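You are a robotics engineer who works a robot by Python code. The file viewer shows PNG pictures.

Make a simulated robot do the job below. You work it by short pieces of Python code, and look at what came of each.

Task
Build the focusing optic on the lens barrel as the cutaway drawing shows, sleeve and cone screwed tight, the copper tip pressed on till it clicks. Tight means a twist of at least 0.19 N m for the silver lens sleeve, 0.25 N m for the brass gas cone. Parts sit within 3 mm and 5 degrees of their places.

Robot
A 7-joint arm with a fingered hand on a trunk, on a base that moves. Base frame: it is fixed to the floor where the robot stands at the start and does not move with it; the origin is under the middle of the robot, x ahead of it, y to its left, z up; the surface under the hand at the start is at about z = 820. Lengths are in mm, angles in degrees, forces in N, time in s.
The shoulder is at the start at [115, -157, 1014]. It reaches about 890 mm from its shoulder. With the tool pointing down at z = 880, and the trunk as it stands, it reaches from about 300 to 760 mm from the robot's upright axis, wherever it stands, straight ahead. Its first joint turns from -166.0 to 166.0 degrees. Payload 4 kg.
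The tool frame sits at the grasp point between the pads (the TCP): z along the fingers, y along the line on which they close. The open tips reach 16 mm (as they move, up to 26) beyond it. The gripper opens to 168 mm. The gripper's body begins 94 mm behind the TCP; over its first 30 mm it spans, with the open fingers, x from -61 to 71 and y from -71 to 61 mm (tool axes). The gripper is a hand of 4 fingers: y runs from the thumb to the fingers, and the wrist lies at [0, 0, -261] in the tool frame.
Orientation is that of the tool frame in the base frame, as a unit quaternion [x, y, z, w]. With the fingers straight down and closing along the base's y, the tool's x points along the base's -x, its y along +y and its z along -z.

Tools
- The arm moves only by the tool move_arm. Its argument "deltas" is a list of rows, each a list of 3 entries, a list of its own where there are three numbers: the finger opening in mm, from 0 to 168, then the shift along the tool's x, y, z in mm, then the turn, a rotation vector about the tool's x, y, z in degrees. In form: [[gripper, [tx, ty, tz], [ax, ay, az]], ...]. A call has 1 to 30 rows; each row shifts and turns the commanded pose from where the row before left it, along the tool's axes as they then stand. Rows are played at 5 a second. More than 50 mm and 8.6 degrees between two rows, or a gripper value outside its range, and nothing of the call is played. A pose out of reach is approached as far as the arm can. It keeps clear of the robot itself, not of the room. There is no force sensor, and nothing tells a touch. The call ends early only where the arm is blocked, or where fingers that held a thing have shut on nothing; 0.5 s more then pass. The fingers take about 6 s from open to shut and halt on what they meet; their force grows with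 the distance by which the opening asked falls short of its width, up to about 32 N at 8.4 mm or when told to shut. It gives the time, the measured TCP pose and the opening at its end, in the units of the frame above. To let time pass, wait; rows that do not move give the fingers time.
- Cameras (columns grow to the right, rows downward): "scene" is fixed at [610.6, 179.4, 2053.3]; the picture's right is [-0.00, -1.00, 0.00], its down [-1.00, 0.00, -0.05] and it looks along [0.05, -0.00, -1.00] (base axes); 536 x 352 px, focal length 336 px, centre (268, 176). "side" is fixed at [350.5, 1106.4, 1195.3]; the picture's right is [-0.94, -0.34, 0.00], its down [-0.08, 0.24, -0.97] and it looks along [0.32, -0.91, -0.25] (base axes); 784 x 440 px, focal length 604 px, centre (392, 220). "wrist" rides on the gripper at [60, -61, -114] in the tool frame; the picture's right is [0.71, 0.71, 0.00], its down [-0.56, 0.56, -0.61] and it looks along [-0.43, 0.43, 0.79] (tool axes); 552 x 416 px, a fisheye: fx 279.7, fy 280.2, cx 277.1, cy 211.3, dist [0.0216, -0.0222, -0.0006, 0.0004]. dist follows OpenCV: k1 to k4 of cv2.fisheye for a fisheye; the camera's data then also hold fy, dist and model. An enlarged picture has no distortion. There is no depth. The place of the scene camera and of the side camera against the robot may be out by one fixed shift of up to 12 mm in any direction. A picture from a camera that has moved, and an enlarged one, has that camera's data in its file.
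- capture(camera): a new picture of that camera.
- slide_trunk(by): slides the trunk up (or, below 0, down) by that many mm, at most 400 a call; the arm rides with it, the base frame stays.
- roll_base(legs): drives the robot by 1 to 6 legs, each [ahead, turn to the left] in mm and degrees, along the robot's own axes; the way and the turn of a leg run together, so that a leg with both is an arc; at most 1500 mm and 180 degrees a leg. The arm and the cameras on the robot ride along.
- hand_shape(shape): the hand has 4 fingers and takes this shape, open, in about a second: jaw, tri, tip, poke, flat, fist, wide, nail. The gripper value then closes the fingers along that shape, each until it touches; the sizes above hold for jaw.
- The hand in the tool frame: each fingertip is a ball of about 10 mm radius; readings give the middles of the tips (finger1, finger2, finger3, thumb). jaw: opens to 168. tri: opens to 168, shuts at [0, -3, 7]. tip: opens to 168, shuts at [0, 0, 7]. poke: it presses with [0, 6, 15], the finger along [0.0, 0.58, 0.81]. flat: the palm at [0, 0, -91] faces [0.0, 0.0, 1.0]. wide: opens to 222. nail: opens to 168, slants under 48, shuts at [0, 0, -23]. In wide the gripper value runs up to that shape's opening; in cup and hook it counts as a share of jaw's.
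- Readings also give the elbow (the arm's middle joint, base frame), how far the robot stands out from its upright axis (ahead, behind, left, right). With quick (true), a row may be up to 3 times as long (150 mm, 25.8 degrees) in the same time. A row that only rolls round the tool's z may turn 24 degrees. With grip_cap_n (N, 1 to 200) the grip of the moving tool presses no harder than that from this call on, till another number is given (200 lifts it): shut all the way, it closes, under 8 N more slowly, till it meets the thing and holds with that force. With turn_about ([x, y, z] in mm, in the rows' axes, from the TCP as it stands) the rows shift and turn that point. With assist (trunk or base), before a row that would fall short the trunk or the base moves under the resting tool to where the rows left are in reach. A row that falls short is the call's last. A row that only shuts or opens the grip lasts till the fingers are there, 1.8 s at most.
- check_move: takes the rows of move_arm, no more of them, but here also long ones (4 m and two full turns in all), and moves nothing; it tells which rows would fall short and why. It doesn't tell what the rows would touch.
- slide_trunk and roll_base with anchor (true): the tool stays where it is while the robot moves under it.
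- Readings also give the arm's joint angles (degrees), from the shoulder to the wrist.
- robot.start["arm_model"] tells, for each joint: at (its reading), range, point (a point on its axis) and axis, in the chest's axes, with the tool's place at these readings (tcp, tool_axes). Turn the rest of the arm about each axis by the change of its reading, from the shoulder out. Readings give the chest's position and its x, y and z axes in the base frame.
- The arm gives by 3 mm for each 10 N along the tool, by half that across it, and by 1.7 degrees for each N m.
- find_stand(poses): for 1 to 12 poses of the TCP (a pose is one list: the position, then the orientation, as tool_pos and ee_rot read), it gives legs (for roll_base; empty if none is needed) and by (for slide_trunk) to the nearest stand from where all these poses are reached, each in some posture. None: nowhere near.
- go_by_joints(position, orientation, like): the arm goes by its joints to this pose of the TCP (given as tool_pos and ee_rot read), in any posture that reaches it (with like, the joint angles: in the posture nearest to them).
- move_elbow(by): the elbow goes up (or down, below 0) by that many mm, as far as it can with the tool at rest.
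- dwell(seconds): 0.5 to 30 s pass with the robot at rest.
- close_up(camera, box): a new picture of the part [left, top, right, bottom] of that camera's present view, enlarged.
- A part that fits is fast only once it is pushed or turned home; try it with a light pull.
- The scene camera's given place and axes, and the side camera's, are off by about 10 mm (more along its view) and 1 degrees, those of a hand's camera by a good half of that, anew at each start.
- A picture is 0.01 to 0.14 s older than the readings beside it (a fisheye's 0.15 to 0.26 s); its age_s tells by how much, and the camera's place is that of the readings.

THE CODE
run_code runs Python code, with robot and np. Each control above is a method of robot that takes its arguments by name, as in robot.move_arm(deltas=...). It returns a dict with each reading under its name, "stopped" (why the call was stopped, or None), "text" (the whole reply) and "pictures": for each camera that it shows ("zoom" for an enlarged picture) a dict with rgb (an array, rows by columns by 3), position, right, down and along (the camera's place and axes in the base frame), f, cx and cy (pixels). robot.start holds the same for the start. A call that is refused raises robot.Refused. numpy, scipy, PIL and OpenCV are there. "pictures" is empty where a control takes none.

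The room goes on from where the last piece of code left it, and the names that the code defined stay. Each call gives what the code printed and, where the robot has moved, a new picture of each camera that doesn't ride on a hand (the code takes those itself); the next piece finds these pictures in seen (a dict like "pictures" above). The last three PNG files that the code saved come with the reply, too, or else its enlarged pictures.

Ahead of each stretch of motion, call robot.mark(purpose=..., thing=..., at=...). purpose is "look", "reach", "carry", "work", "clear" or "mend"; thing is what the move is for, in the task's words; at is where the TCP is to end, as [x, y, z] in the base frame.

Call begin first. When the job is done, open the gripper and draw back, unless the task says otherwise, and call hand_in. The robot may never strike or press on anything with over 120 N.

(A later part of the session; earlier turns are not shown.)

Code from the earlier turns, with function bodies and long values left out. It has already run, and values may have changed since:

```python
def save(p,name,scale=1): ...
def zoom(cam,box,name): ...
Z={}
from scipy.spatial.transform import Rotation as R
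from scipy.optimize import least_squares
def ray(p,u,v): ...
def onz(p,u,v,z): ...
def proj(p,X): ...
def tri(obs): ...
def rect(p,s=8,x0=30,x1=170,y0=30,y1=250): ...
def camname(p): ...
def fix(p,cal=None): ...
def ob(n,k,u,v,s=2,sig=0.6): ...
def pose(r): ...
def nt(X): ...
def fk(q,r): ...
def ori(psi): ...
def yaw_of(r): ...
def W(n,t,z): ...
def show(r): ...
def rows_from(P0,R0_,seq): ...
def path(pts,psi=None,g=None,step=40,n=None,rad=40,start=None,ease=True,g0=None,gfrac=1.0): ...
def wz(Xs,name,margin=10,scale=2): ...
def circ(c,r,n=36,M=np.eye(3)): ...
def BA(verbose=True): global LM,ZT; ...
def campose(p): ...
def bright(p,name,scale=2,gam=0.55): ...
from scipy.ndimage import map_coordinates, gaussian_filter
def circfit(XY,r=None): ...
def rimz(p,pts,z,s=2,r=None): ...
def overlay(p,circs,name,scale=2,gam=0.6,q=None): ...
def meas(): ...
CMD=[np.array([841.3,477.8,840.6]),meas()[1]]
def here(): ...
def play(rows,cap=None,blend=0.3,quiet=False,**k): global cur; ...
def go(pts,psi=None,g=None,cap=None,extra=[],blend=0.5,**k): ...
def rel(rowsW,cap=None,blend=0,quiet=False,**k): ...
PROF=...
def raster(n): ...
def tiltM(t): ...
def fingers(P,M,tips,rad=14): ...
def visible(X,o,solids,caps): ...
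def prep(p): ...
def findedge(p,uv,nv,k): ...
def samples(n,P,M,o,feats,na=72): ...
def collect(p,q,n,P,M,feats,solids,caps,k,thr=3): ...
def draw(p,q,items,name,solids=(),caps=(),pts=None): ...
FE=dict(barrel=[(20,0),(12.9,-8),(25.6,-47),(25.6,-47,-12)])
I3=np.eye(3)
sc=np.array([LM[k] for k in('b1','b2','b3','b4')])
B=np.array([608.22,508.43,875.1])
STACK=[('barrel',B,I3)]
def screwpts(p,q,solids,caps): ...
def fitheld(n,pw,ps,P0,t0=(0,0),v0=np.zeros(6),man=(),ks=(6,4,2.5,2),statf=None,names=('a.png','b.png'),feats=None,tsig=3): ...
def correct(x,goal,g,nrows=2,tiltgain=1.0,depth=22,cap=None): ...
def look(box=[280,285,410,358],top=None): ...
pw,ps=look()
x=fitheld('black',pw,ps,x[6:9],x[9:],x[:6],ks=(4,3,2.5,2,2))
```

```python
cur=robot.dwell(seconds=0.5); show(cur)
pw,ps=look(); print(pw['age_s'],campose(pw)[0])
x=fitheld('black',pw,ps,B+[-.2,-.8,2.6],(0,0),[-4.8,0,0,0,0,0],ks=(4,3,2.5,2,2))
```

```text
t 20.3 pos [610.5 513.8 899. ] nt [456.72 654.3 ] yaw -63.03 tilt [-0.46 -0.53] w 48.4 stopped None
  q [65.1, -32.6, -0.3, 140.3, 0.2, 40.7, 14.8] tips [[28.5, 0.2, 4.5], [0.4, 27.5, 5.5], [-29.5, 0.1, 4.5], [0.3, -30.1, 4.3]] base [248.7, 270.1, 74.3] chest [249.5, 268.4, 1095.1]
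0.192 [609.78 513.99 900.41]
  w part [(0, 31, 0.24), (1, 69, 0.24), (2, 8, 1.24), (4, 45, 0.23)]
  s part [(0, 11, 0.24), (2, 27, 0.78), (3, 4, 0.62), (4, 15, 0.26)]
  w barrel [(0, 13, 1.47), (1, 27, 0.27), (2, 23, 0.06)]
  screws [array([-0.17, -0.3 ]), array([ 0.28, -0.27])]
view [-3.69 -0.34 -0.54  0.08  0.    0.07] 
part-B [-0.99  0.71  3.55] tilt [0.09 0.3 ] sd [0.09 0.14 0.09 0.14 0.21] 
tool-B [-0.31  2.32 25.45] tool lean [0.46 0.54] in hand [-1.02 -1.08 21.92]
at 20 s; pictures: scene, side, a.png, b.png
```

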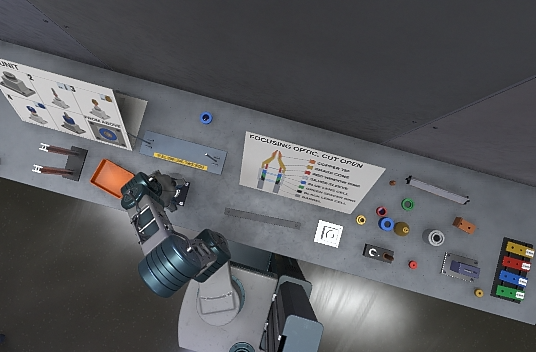

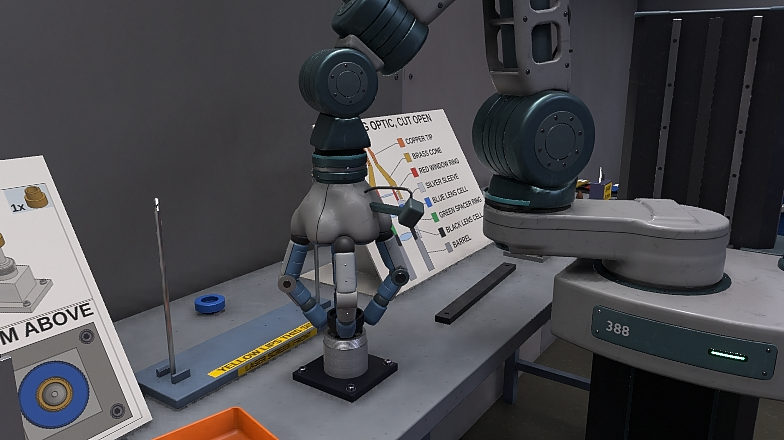

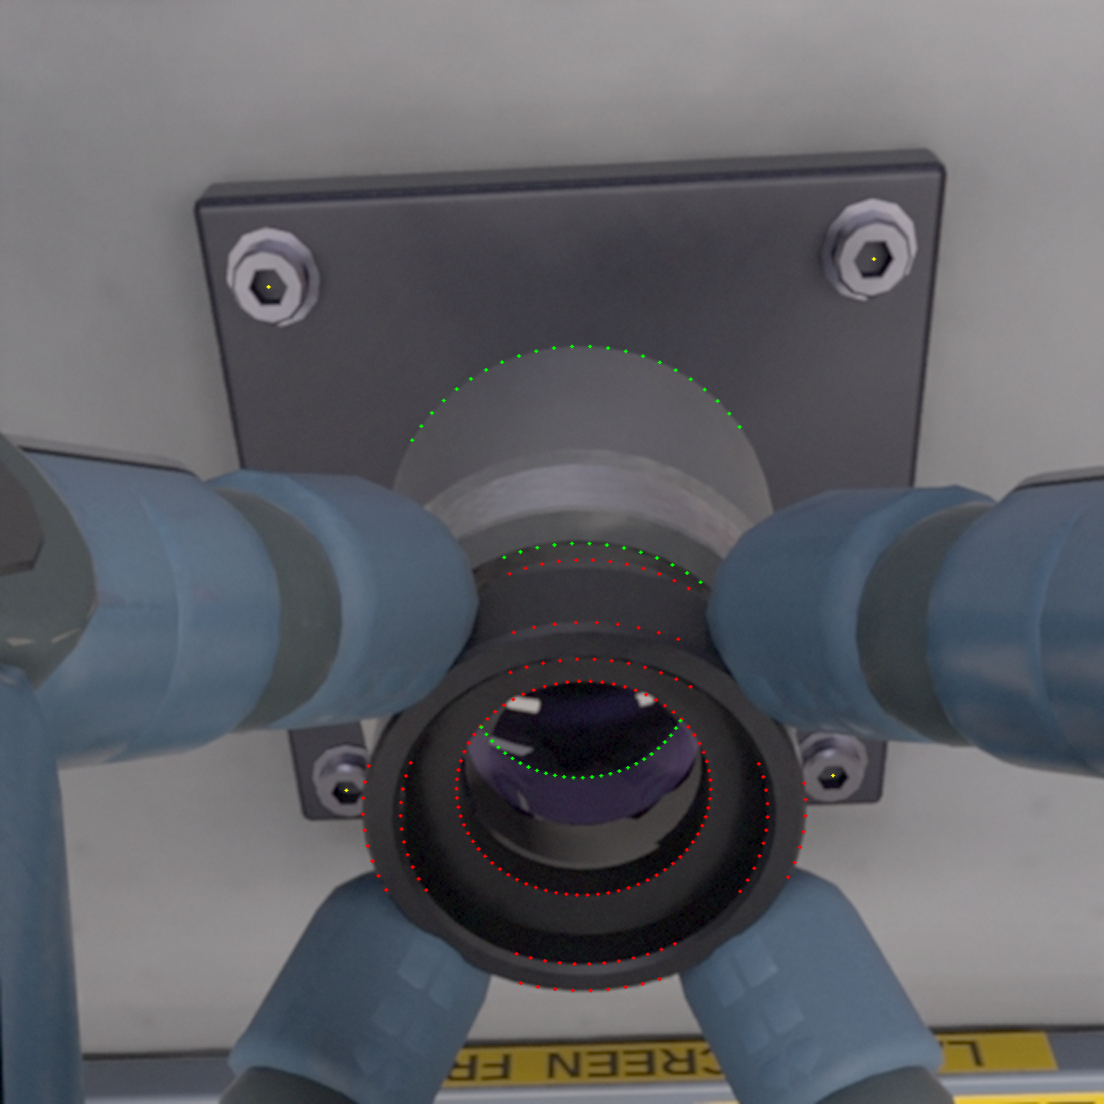

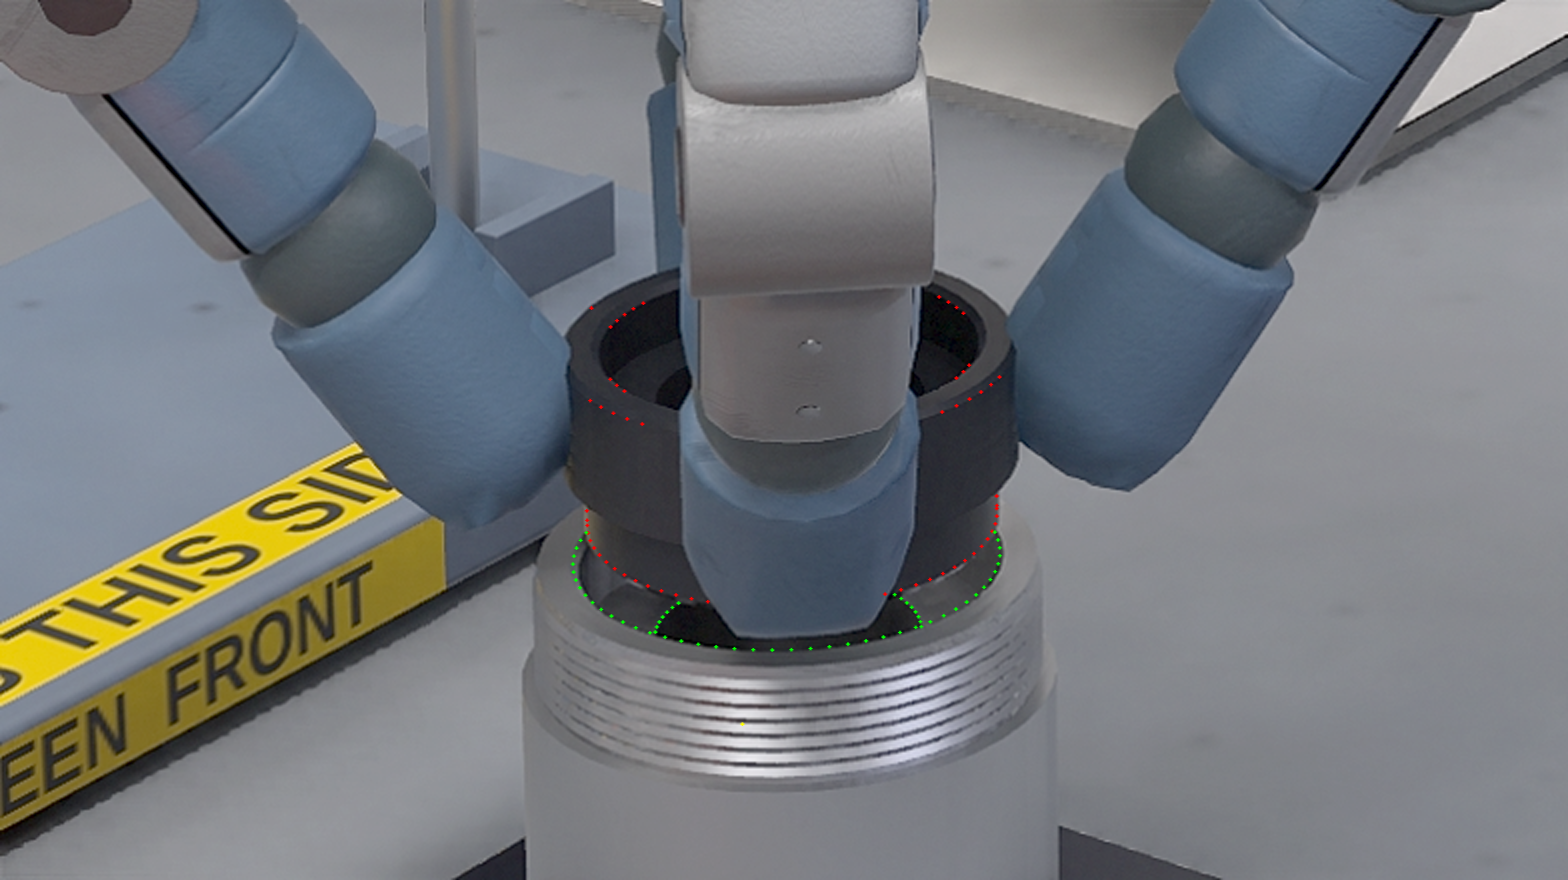

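```python
O=[0,0,0]
h=rel([[34,[.9,-.6,-1]],[34,[0,0,-1.5]]]+[[34,[0,0,-2.4]]]*4+[[34,O]]*2)
pw,ps=look()
x=fitheld('black',pw,ps,B+[0,0,-7.5],(0,0),x[:6],ks=(6,4,3,2,2))
```

```text
t 21.9 pos [611.7 511.9 888.1] nt [458.37 652.78] yaw -63.03 tilt [-0.46 -0.53] w 48.2 stopped None
  q [65.1, -32.3, 1.7, 141.1, 0.2, 37.9, 14.5] tips [[28.2, 0.1, 5.1], [0.4, 27.5, 5.5], [-29.5, 0.1, 4.5], [0.3, -30.1, 4.3]] base [248.7, 270.1, 74.3] chest [249.5, 268.4, 1095.1]
  cmd [611.29 512.37 888.03] meas-cmd [-0.26  0.31  0.19] [ 0.22 -0.33 -0.18] rows 8
  w part [(0, 32, 0.24), (1, 66, 0.25), (4, 44, 0.24)]
  s part [(0, 8, 0.18), (4, 16, 0.44)]
  w barrel [(1, 13, 0.82), (2, 23, 0.23)]
  screws [array([ 0.18, -0.5 ]), array([-0.01, -0.01]), array([ 0.15, -0.04]), array([-0.11, -0.5 ])]
view [-4.08  0.35 -0.72  0.18 -0.01  0.06] 
part-B [-0.49 -0.14 -7.66] tilt [ 0.22 -0.06] sd [0.1  0.12 0.09 0.15 0.25] 
tool-B [ 0.34  1.29 13.79] tool lean [0.58 0.45] in hand [-0.85 -1.11 21.48]
at 22 s; pictures: scene, side, a.png, b.png
```

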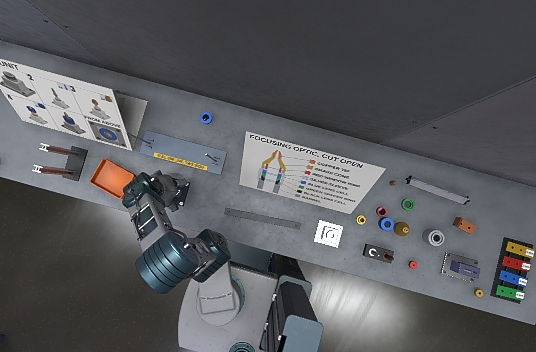

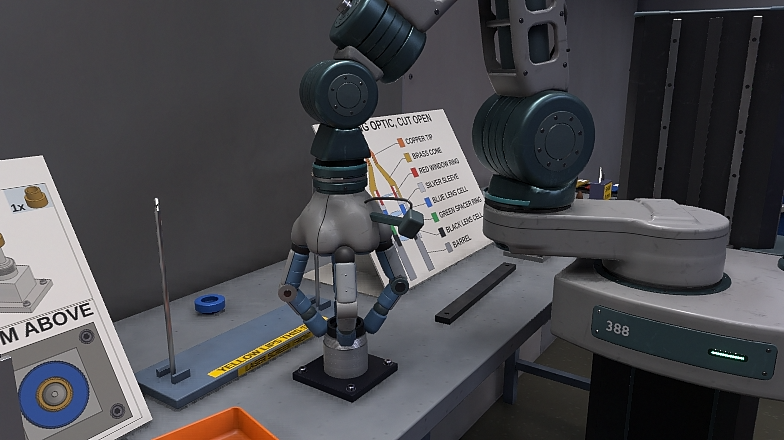

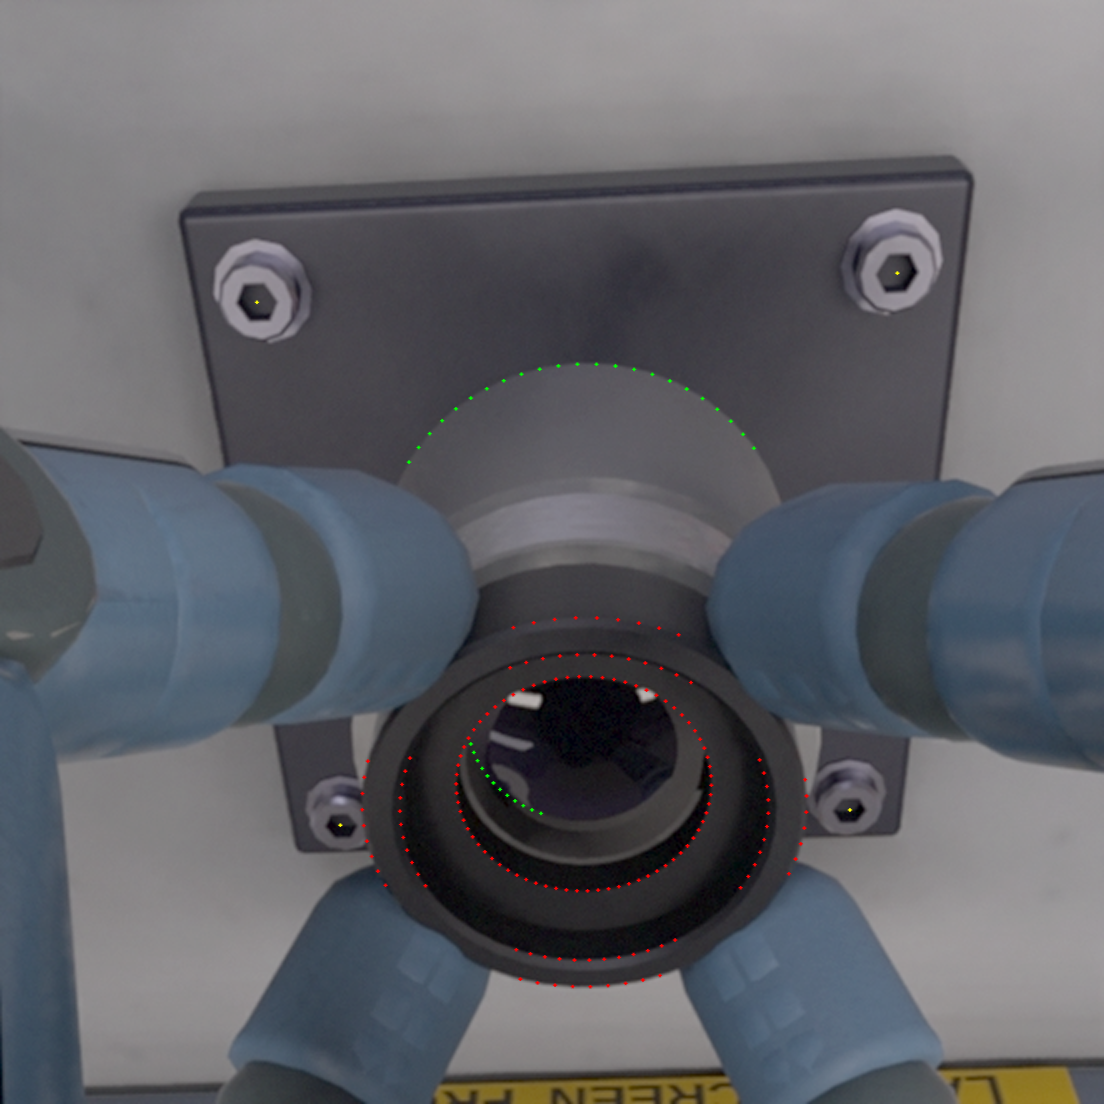

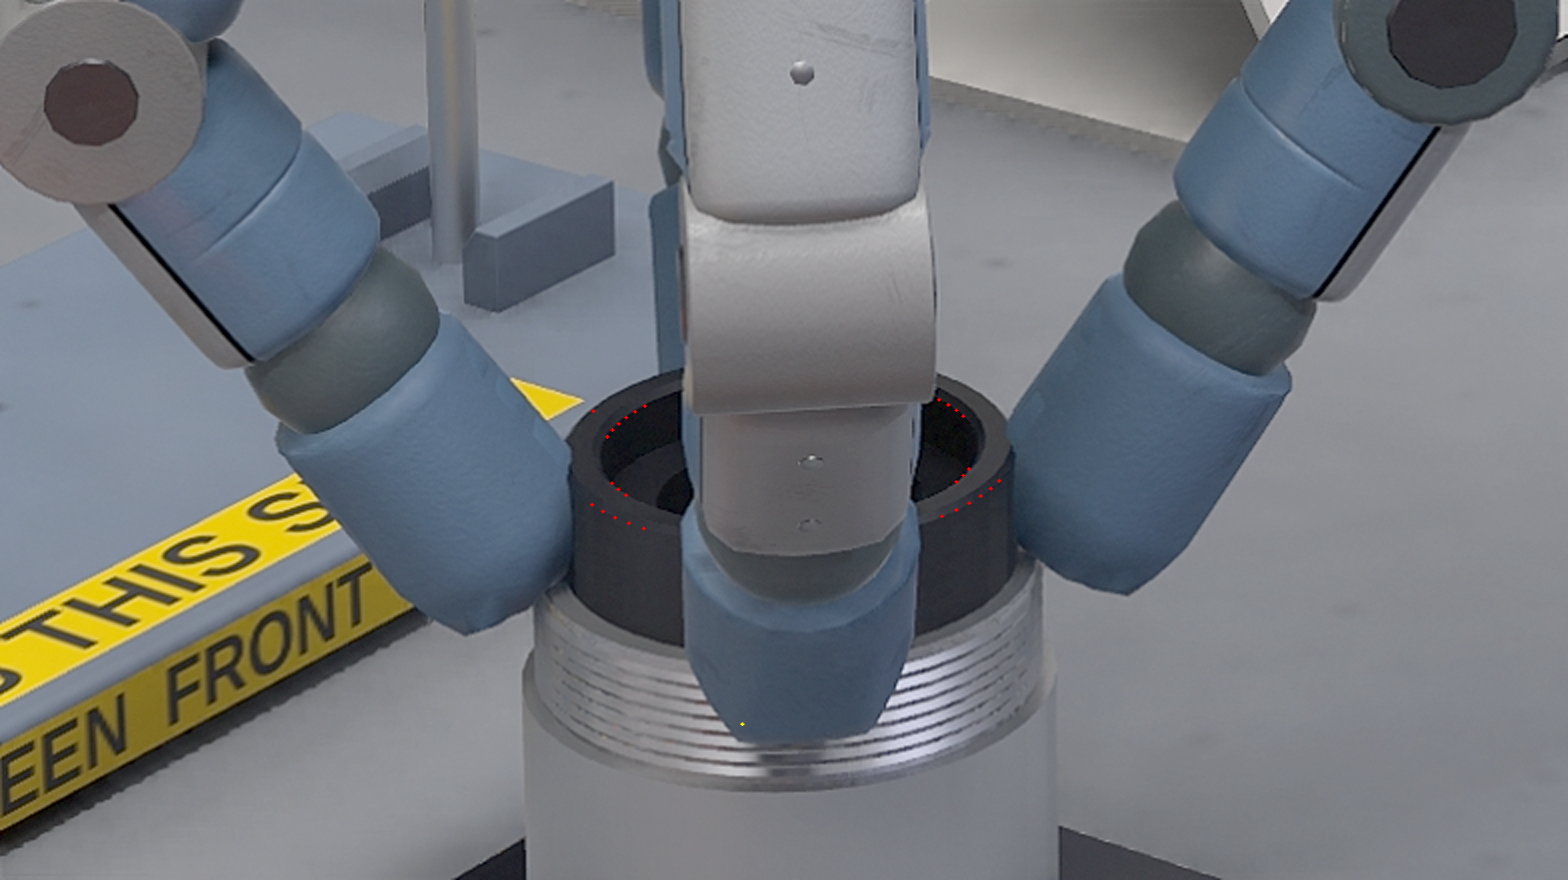

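```python
robot.mark(purpose='clear',thing='black lens cell',at=[610,510,985])
h=rel([[58,O],[58,[0,0,4]],[58,[0,0,12]],[58,[0,0,22]],[58,[0,0,28]],[58,[0,0,20]],[58,[0,0,10]]])
ps=zoom('side',[280,290,410,363],'a.png'); STACK.append(('black',B+[0,0,-7.5],I3))
draw(ps,fix(ps),[('black',B+[0,0,-7.5],I3,FE['black'])],'a.png',STACK)
G=LM['green']
robot.mark(purpose='reach',thing='green spacer ring',at=[G[0],G[1],839])
def roll(legs):
    global cur
    cur=robot.roll_base(legs=legs); show(cur); CMD[:]=meas(); print(nt(np.array(cur['chest position'])))
roll([[-115,0]])
rows=path([W(520,330,1010),W(525,-10,990),[G[0],G[1],915],[G[0],G[1],880]],psi=-63,g=58,start=here(),step=44,rad=90)
print(len(rows),robot.check_move(deltas=rows+[[58,[0,0,42],O]])['text'])
for k,z in(('blue',839),('sleeve',860),('cone',840),('tip',835)): print(k,robot.find_stand(poses=[[*LM[k][:2],z,*ori(-63).as_quat()]])['text'])
```

```text
t 24.4 pos [610.1 513.2 983. ] nt [456.49 653.62] yaw -62.93 tilt [-0.76 -1.02] w 58.3 stopped None
  q [66.3, -34.4, -11.1, 131.7, 0.3, 60.6, 15.2] tips [[38.0, 0.3, 7.4], [-0.3, 38.4, 6.7], [-38.4, 0.0, 5.3], [-0.3, -38.4, 6.7]] base [248.7, 270.1, 74.3] chest [248.4, 267.9, 1093.9]
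  cmd [611.29 512.37 984.03] meas-cmd [-1.42  0.26 -1.43] [-0.18  0.03 -0.16] rows 7
t 25.7 pos [580.  402.5 982.5] nt [456.06 538.9 ] yaw -62.93 tilt [-0.76 -1.02] w 58.3 stopped None
  q [66.3, -34.4, -11.1, 131.7, 0.3, 60.5, 15.2] tips [[38.0, 0.3, 7.4], [-0.3, 38.4, 6.7], [-38.4, 0.0, 5.3], [-0.3, -38.4, 6.7]] base [216.8, 154.9, 74.4] chest [217.6, 157.0, 1093.6]
[ 169.55  207.97 1093.6 ]
21 every row is in reach
fingertips at the last pose, as now bent (base frame): [[552.0, -304.0, 830.0], [603.0, -320.0, 830.0], [587.0, -371.0, 831.0], [534.0, -355.0, 830.0]]
blue legs: []
by: 0.0
sleeve legs: [[-225.0, 0.0]]
by: 0.0
cone legs: [[-75.0, 0.0]]
by: 0.0
tip legs: [[-150.0, 0.0]]
by: 0.0
at 26 s; pictures: scene, side, a.png
```

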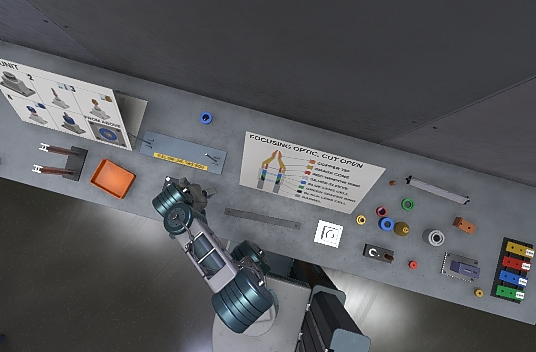

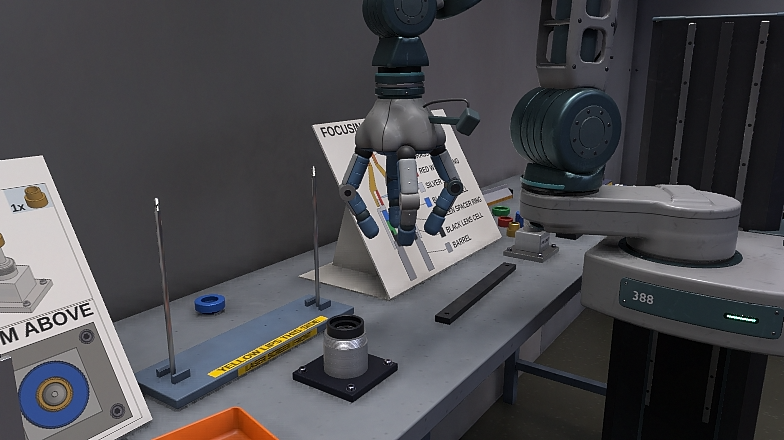

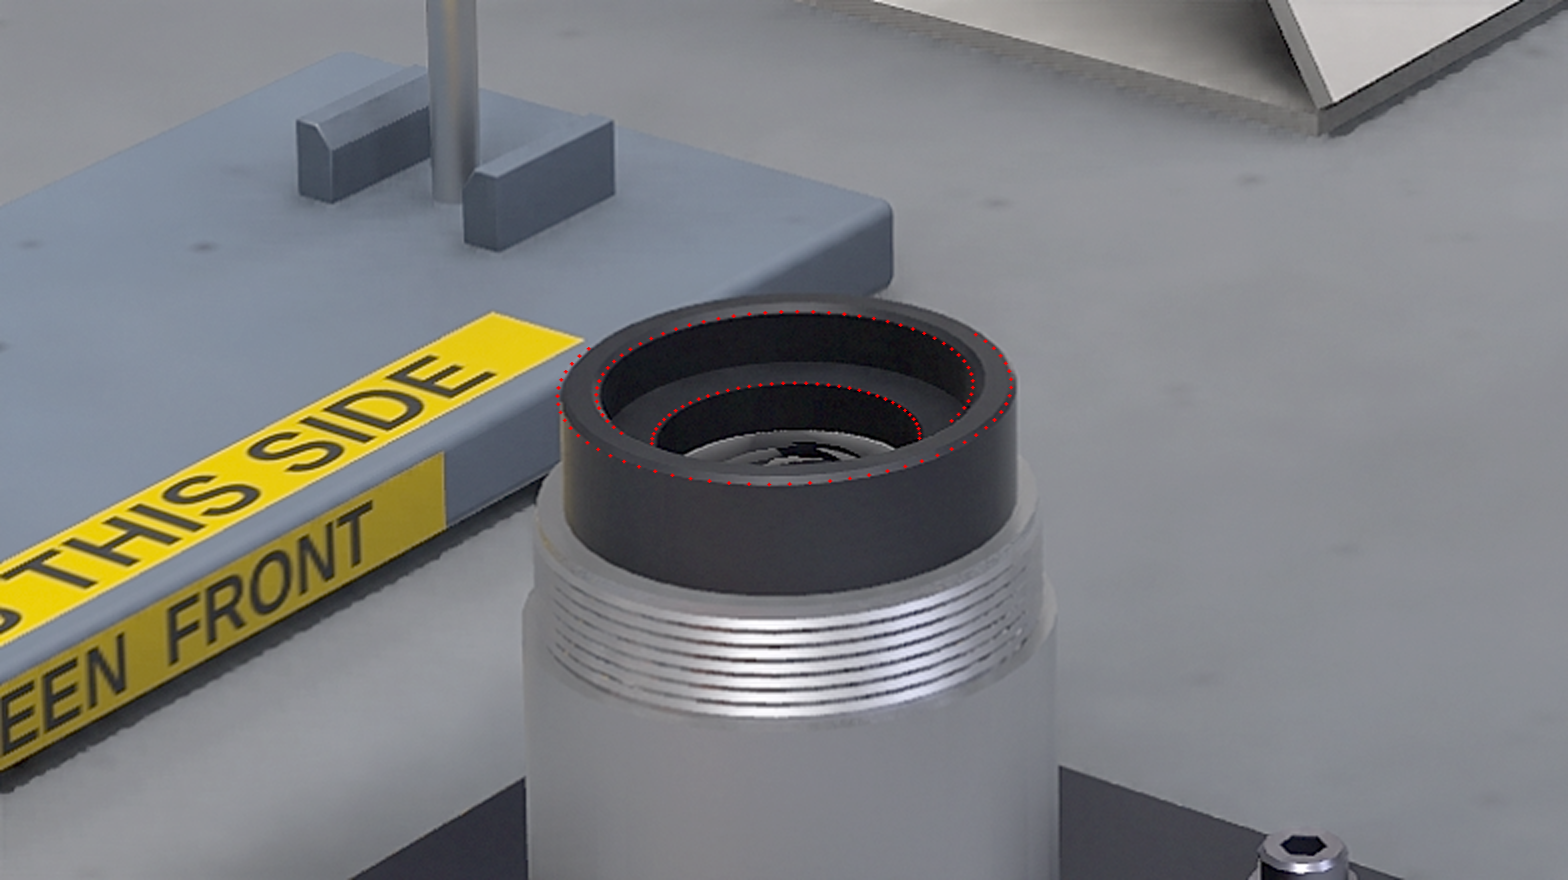

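```python
ZR=lambda g,n=1:[[g,O,O]]*n
h=play(rows+ZR(58),blend=.5)
FE['green']=[(21.8,16.8),(12.9,11.5),(21.8,5.5),(17.7,1),(17.7,1,5.5),(16.2,16.8),(21.8,5.5,16.8)]
PROF['green'][2:4]=[(17.7,1),(17.7,5.5)]
def fitfree(n,pw,P0,ks=(10,7,4,2.5,2),name='a.png',feats=None,others=(),grid=5):
    """a part standing on the bench, from one hand picture"""
    q=fix(pw); feats=feats or FE[n]; caps=fingers(*campose(pw),pw['rd']['fingertips']); P0=np.array(P0,float)
    G_=prep(pw); gm=np.sqrt(sum((np.gradient(G_,axis=a)**2).sum(2) for a in(0,1))); gm=gaussian_filter(np.minimum(gm,10),1.2)
    xs,t,I=samples(n,P0,I3,q['position'],feats); xs=xs[visible(P0+xs,q['position'],[(n,P0,I3)]+list(others),caps)]
    d=np.arange(-grid,grid+.01,.5)
    x=max((P0+[a,b,0] for a in d for b in d),key=lambda P:map_coordinates(gm,(proj(q,P+xs)-.5).T[::-1],order=1).sum())
    for k in ks[2:]:
        X,e,nv,I=collect(pw,q,n,x,I3,feats,[(n,x,I3)]+list(others),caps,k)
        s=least_squares(lambda y:np.r_[((proj(q,y+X)-e)*nv).sum(1),(y[2]-P0[2])/.3],x,loss='cauchy',f_scale=.7); x=s.x
    Pt,Mt=campose(pw); print('part',x,'d',x-P0,'n',len(X),'med',np.median(np.abs(s.fun)).round(2),'part-tool',x-Pt)
    draw(pw,q,[(n,x,I3,feats)],name,[(n,x,I3)]+list(others),caps); return x,x-Pt
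G0=np.r_[G[:2],ZT]
pw=wz(np.vstack([circ(G,32),circ(G0,30)]),None)
xg,dg=fitfree('green',pw,G0)
```

```text
t 30.3 pos [ 567.5 -338.7  879.9] nt [ 635.82 -180.28] yaw -62.83 tilt [0.02 0.26] w 58.3 stopped None
  q [129.0, 6.0, 46.0, 73.7, -0.4, 60.5, -87.3] tips [[38.0, 0.3, 7.4], [-0.3, 38.4, 6.7], [-38.4, 0.0, 5.3], [-0.3, -38.4, 6.7]] base [216.8, 155.0, 74.4] chest [217.0, 154.9, 1093.7]
  cmd [ 568.49 -337.31  880.  ] meas-cmd [-1.56 -1.17 -0.62] [ 0.29 -0.01  0.18] rows 22
part [ 569.23 -337.92  818.12] d [ 0.73 -0.6  -0.07] n 232 med 0.26 part-tool [  2.85   0.36 -60.74]
at 30 s; pictures: scene, side, a.png
```

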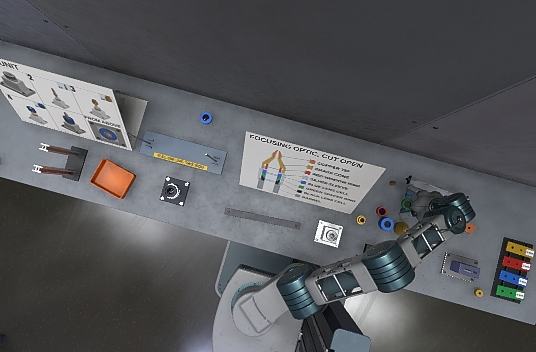

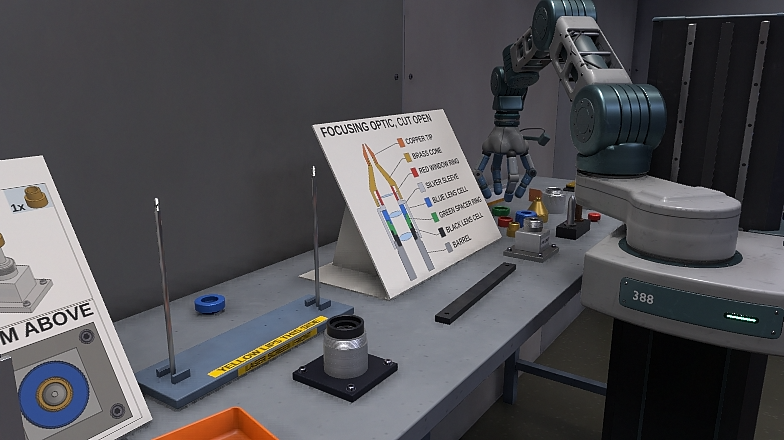

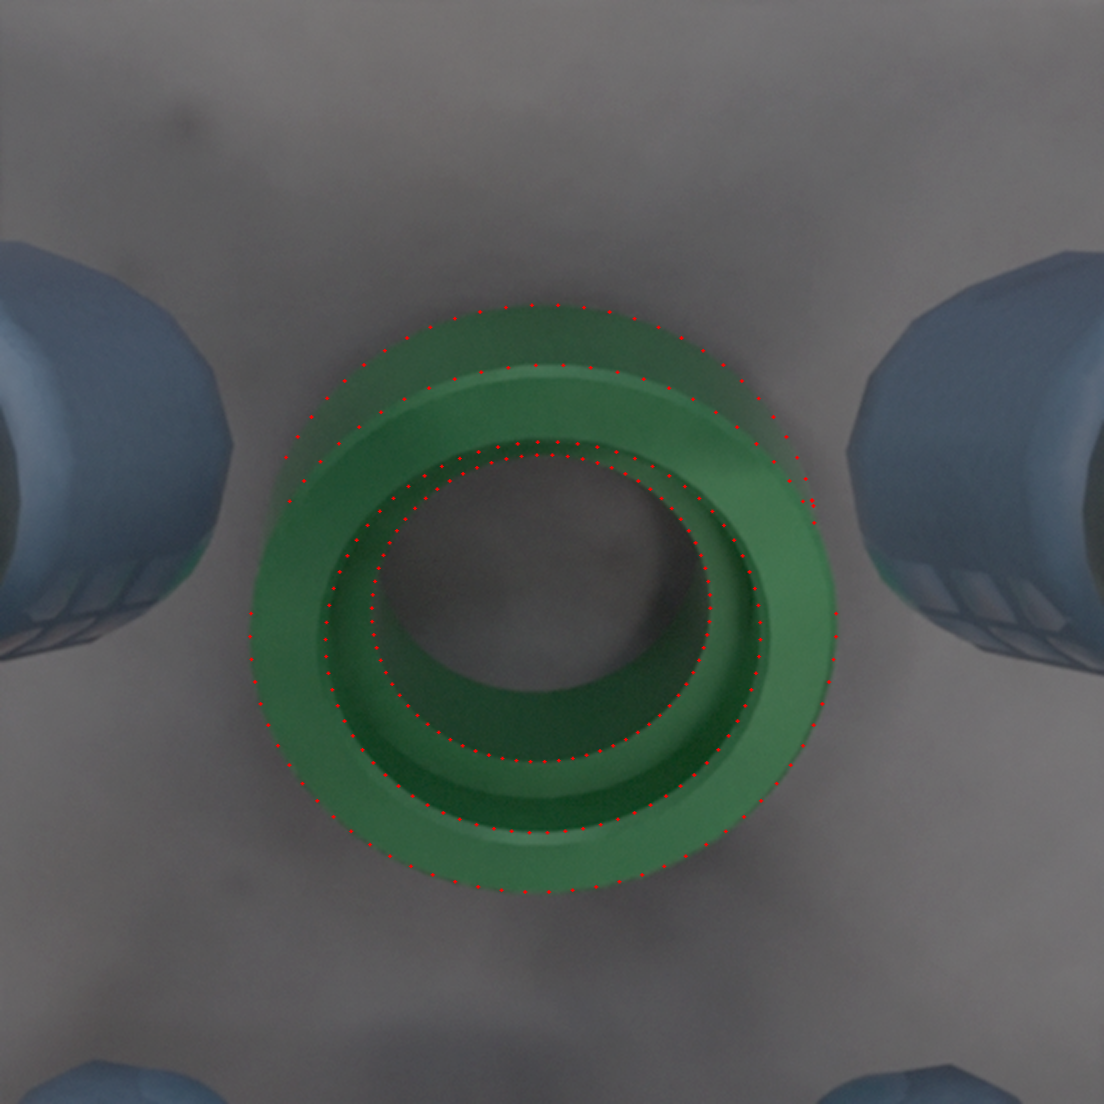

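```python
FC=np.array([-.6,-.2,0])
def descend(d,hgt,g,gshut,cap,more=2):
    P,Rr,_=here(); D_=np.array(d)+[0,0,hgt]-Rr.apply(FC); lat=np.r_[D_[:2],0]; z=np.array([0,0,D_[2]])
    rows=[[g,lat*a+z*b] for a,b in((.6,.2),(.4,.32),(0,.27),(0,.15),(0,.06))]+[[g,O]]
    if gshut is not None: rows+=[[gshut,O]]*more
    return rel(rows,cap=cap)
h=descend(dg,20.2,58,34,14)
pw=wz(np.vstack([circ(G,34),circ(G0,30)]),None)
xg2,dg2=fitfree('green',pw,xg)
```

```text
t 32.7 pos [ 571.5 -337.1  837.7] nt [ 639.27 -177.7 ] yaw -62.83 tilt [0.12 0.2 ] w 42.7 stopped None
  q [128.3, 6.4, 50.5, 74.3, -0.4, 55.3, -87.1] tips [[28.0, 0.0, 6.6], [0.2, 27.4, 5.9], [-27.6, 0.1, 5.8], [-0.6, -28.3, 5.2]] base [216.8, 155.0, 74.4] chest [217.0, 155.0, 1093.7]
  cmd [ 570.47 -336.91  839.15] meas-cmd [ 0.49 -0.23 -1.7 ] [ 0.05 -0.12  0.08] rows 8
part [ 570.56 -337.98  817.21] d [ 1.33 -0.06 -0.91] n 170 med 0.28 part-tool [  0.14  -0.79 -19.99]
at 33 s; pictures: scene, side, a.png
```

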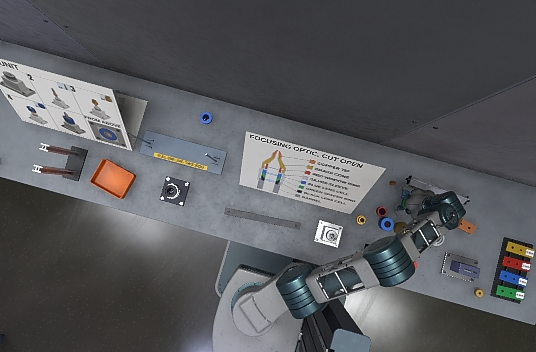

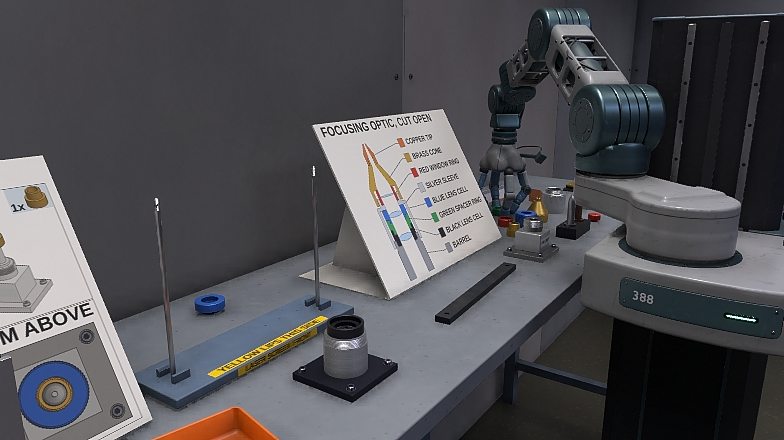

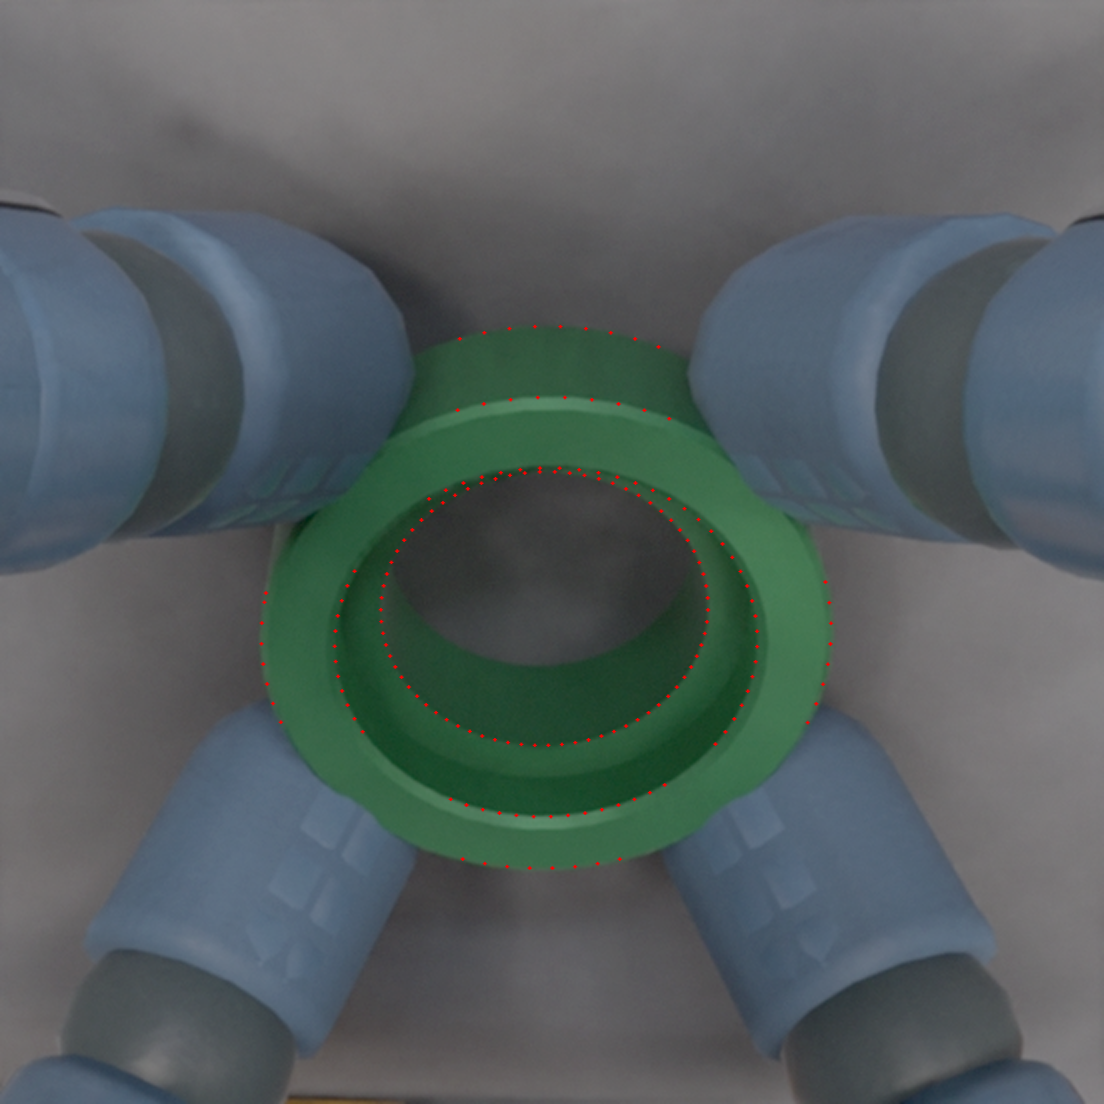

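```python
robot.mark(purpose='carry',thing='green spacer ring',at=[B[0],B[1],901.5])
P=CMD[0]; A=B+[2,2.8,0]
h=go([[P[0],P[1],925],W(525,-10,990),W(510,330,1000),[A[0],A[1],955],[A[0],A[1],915]],psi=-63,g=34,step=42,rad=70,extra=ZR(34,2))
pw,ps=look([280,275,410,348])
SF={'barrel':[(25.9,-47)],'black':[(21.8,18.8),(21.8,7.5),(18.1,18.8)]}
def guess(pw,inhand):
    """first guess of the view from the plate's screws"""
    Pt,Mt=campose(pw); caps=fingers(Pt,Mt,pw['rd']['fingertips']); q=fix(pw); G_=prep(pw).mean(2)
    sol=STACK+[(inhand[0],Pt+Mt@inhand[1],I3)]
    vis=[X for X in sc if visible(circ(X,4,12),q['position'],sol,caps).all()]
    d=np.arange(-6,6.01,.3); D_=np.array([[a,b,c] for a in d for b in d for c in(-2,-1,0,1,2)]); s=0
    for X in vis:
        m=[map_coordinates(G_,(proj(q,(circ(X,r,12)[None]-D_[:,None]).reshape(-1,3))-.5).T[::-1],order=1,mode='nearest').reshape(len(D_),-1).mean(1) for r in(.8,1.7,3.0)]
        s=s+m[2]-.3*m[0]-.7*m[1]
    dw=D_[np.argmax(s)]; Mc=np.stack([pw['right'],pw['down'],pw['along']],1); print('screws seen',len(vis),'shift',dw)
    return dict(P0=Pt+dw+Mt@inhand[1],t0=-np.degrees(Mt[:2,2]),v0=np.r_[Mc.T@dw,0,0,0])
ih=('green',ori(-63).inv().apply(dg2))
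x=fitheld('green',pw,ps,**guess(pw,ih),statf=SF,ks=(5,4,3,2,2))
```

```text
t 38.4 pos [611.7 512.5 914.9] nt [458.21 653.36] yaw -62.83 tilt [-0.02 -0.26] w 42.8 stopped None
  q [33.7, 3.4, 10.6, 122.7, 0.2, 46.8, 10.1] tips [[28.0, 0.0, 6.6], [0.2, 27.4, 5.9], [-27.8, 0.1, 4.6], [-0.1, -27.9, 6.1]] base [216.8, 155.0, 74.4] chest [217.0, 155.1, 1094.2]
  cmd [610.22 511.23 915.  ] meas-cmd [0.83 1.05 0.27] [-0.2   0.02  0.14] rows 28
screws seen 2 shift [-1.5 -2.1  0. ]
  w part [(0, 30, 0.47), (1, 72, 0.26), (2, 9, 0.97), (5, 55, 0.25), (6, 2, 0.14)]
  s part [(0, 11, 0.26), (1, 3, 0.24), (2, 14, 0.24), (3, 14, 1.49), (5, 13, 0.49)]
  w barrel [(0, 22, 0.05)]
  w black [(0, 14, 0.87), (1, 18, 1.11), (2, 21, 1.51)]
  screws [array([-0.05, -0.33]), array([ 0.17, -0.25])]
view [-2.82  0.01  0.39  0.25  0.06  0.09] 
part-B [ 1.31  0.3  19.57] tilt [-0.14  0.23] sd [0.09 0.12 0.09 0.17 0.24] 
tool-B [ 1.13  1.17 39.88] tool lean [ 0.22 -0.02] in hand [-0.9  -0.17 20.31]
at 38 s; pictures: scene, side, a.png, b.png
```

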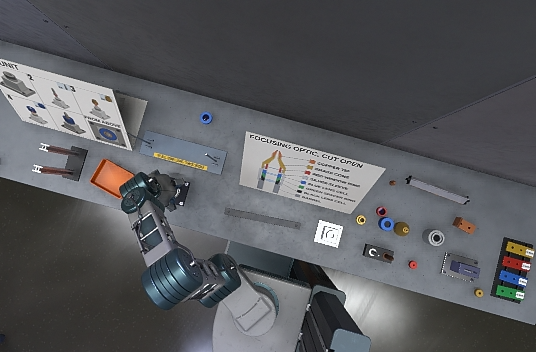

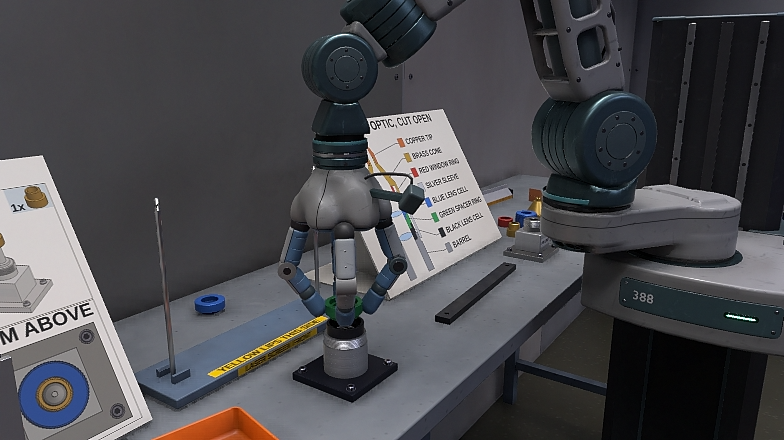

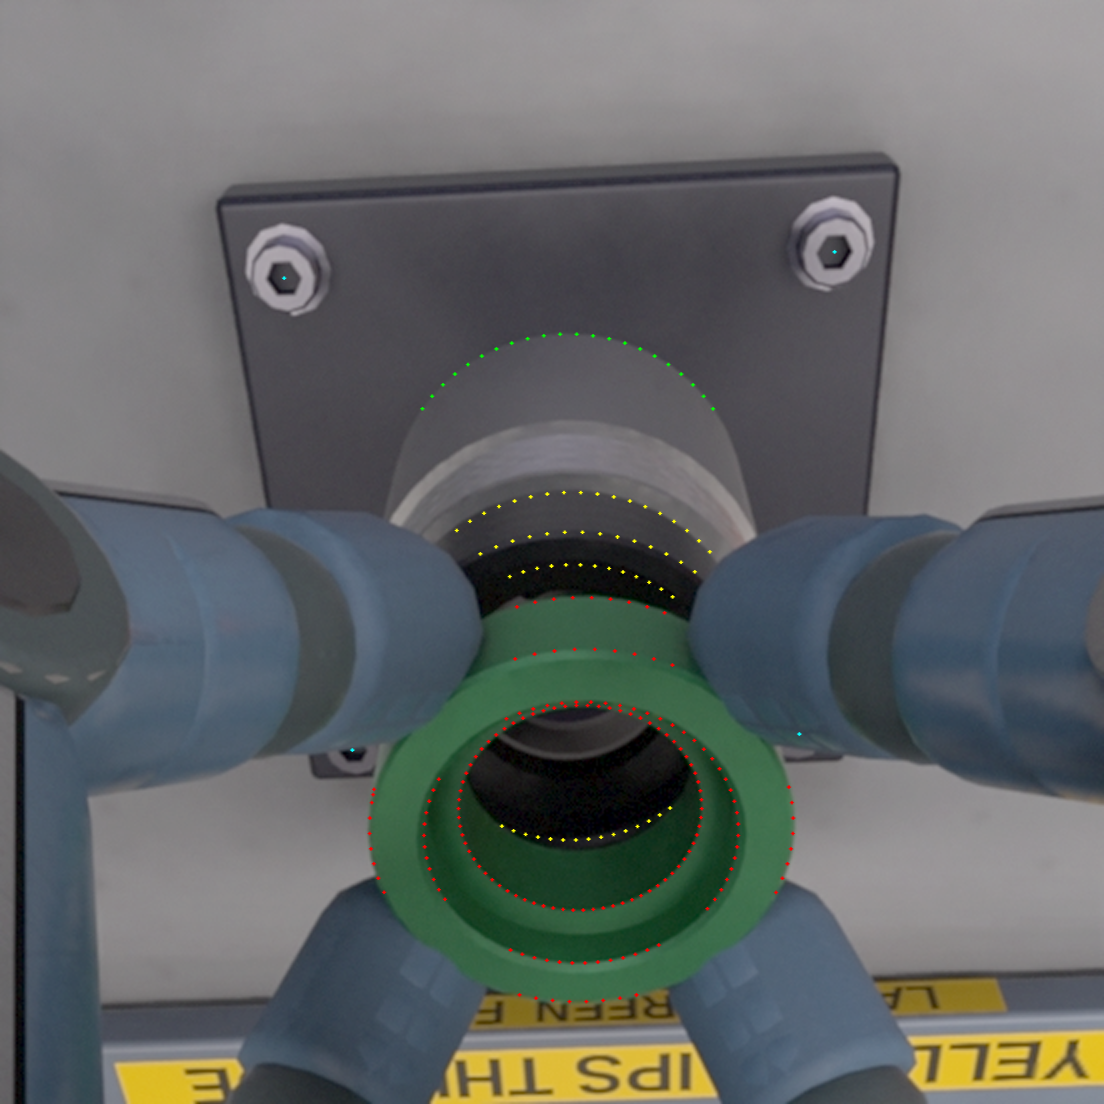

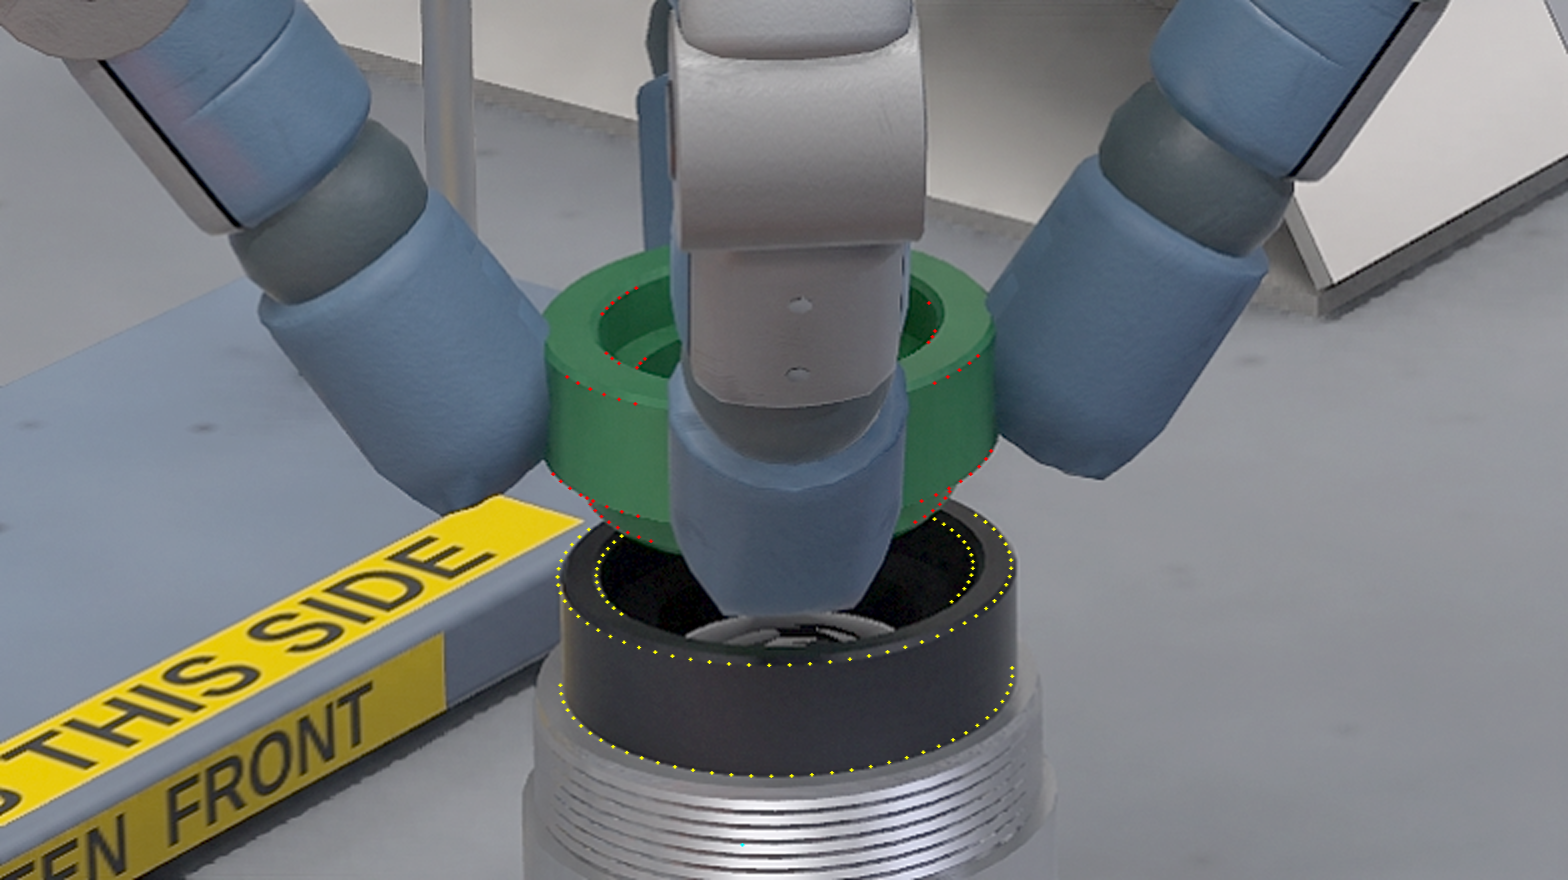

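```python
STACK[1]=('black',B+[-.3,-.1,-7.5],I3)
h=rel([[34,[-1.2,-.3,-2.5]],[34,[-.35,-.05,-2.8]],[34,O],[34,O]])
pw,ps=look([280,275,410,348]); ih=('green',np.array([-.9,-.17,20.3]))
x=fitheld('green',pw,ps,**guess(pw,ih),statf=SF,ks=(4,3,2,2))
```

```text
t 39.4 pos [610.7 512.1 908.4] nt [457.35 652.71] yaw -62.83 tilt [-0.02 -0.26] w 42.8 stopped None
  q [33.7, 3.4, 11.1, 123.5, 0.2, 45.5, 10.1] tips [[28.0, 0.0, 6.6], [0.2, 27.4, 5.9], [-27.8, 0.1, 4.6], [-0.1, -27.9, 6.1]] base [216.8, 155.0, 74.4] chest [217.1, 155.2, 1094.2]
  cmd [609.09 511.4  909.83] meas-cmd [ 0.57  0.95 -1.78] [-0.12  0.06 -0.01] rows 4
screws seen 2 shift [-0.9 -3.9  1. ]
  w part [(0, 31, 0.51), (1, 72, 0.25), (2, 9, 0.94), (5, 55, 0.25), (6, 1, 0.26)]
  s part [(0, 10, 0.28), (1, 3, 0.25), (2, 15, 0.29), (3, 15, 1.26), (5, 14, 0.4)]
  w barrel [(0, 23, 0.09)]
  w black [(0, 7, 0.21), (1, 15, 0.23), (2, 9, 0.99)]
  screws [array([ 0.19, -0.37]), array([-0.02, -0.08])]
view [-4.22  1.66 -0.78  0.19  0.08 -0.01] 
part-B [-0.29 -0.67 13.64] tilt [-0.05  0.32] sd [0.09 0.13 0.09 0.17 0.27] 
tool-B [-0.45  0.25 33.99] tool lean [0.28 0.07] in hand [-0.92 -0.17 20.34]
at 39 s; pictures: scene, side, a.png, b.png
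```

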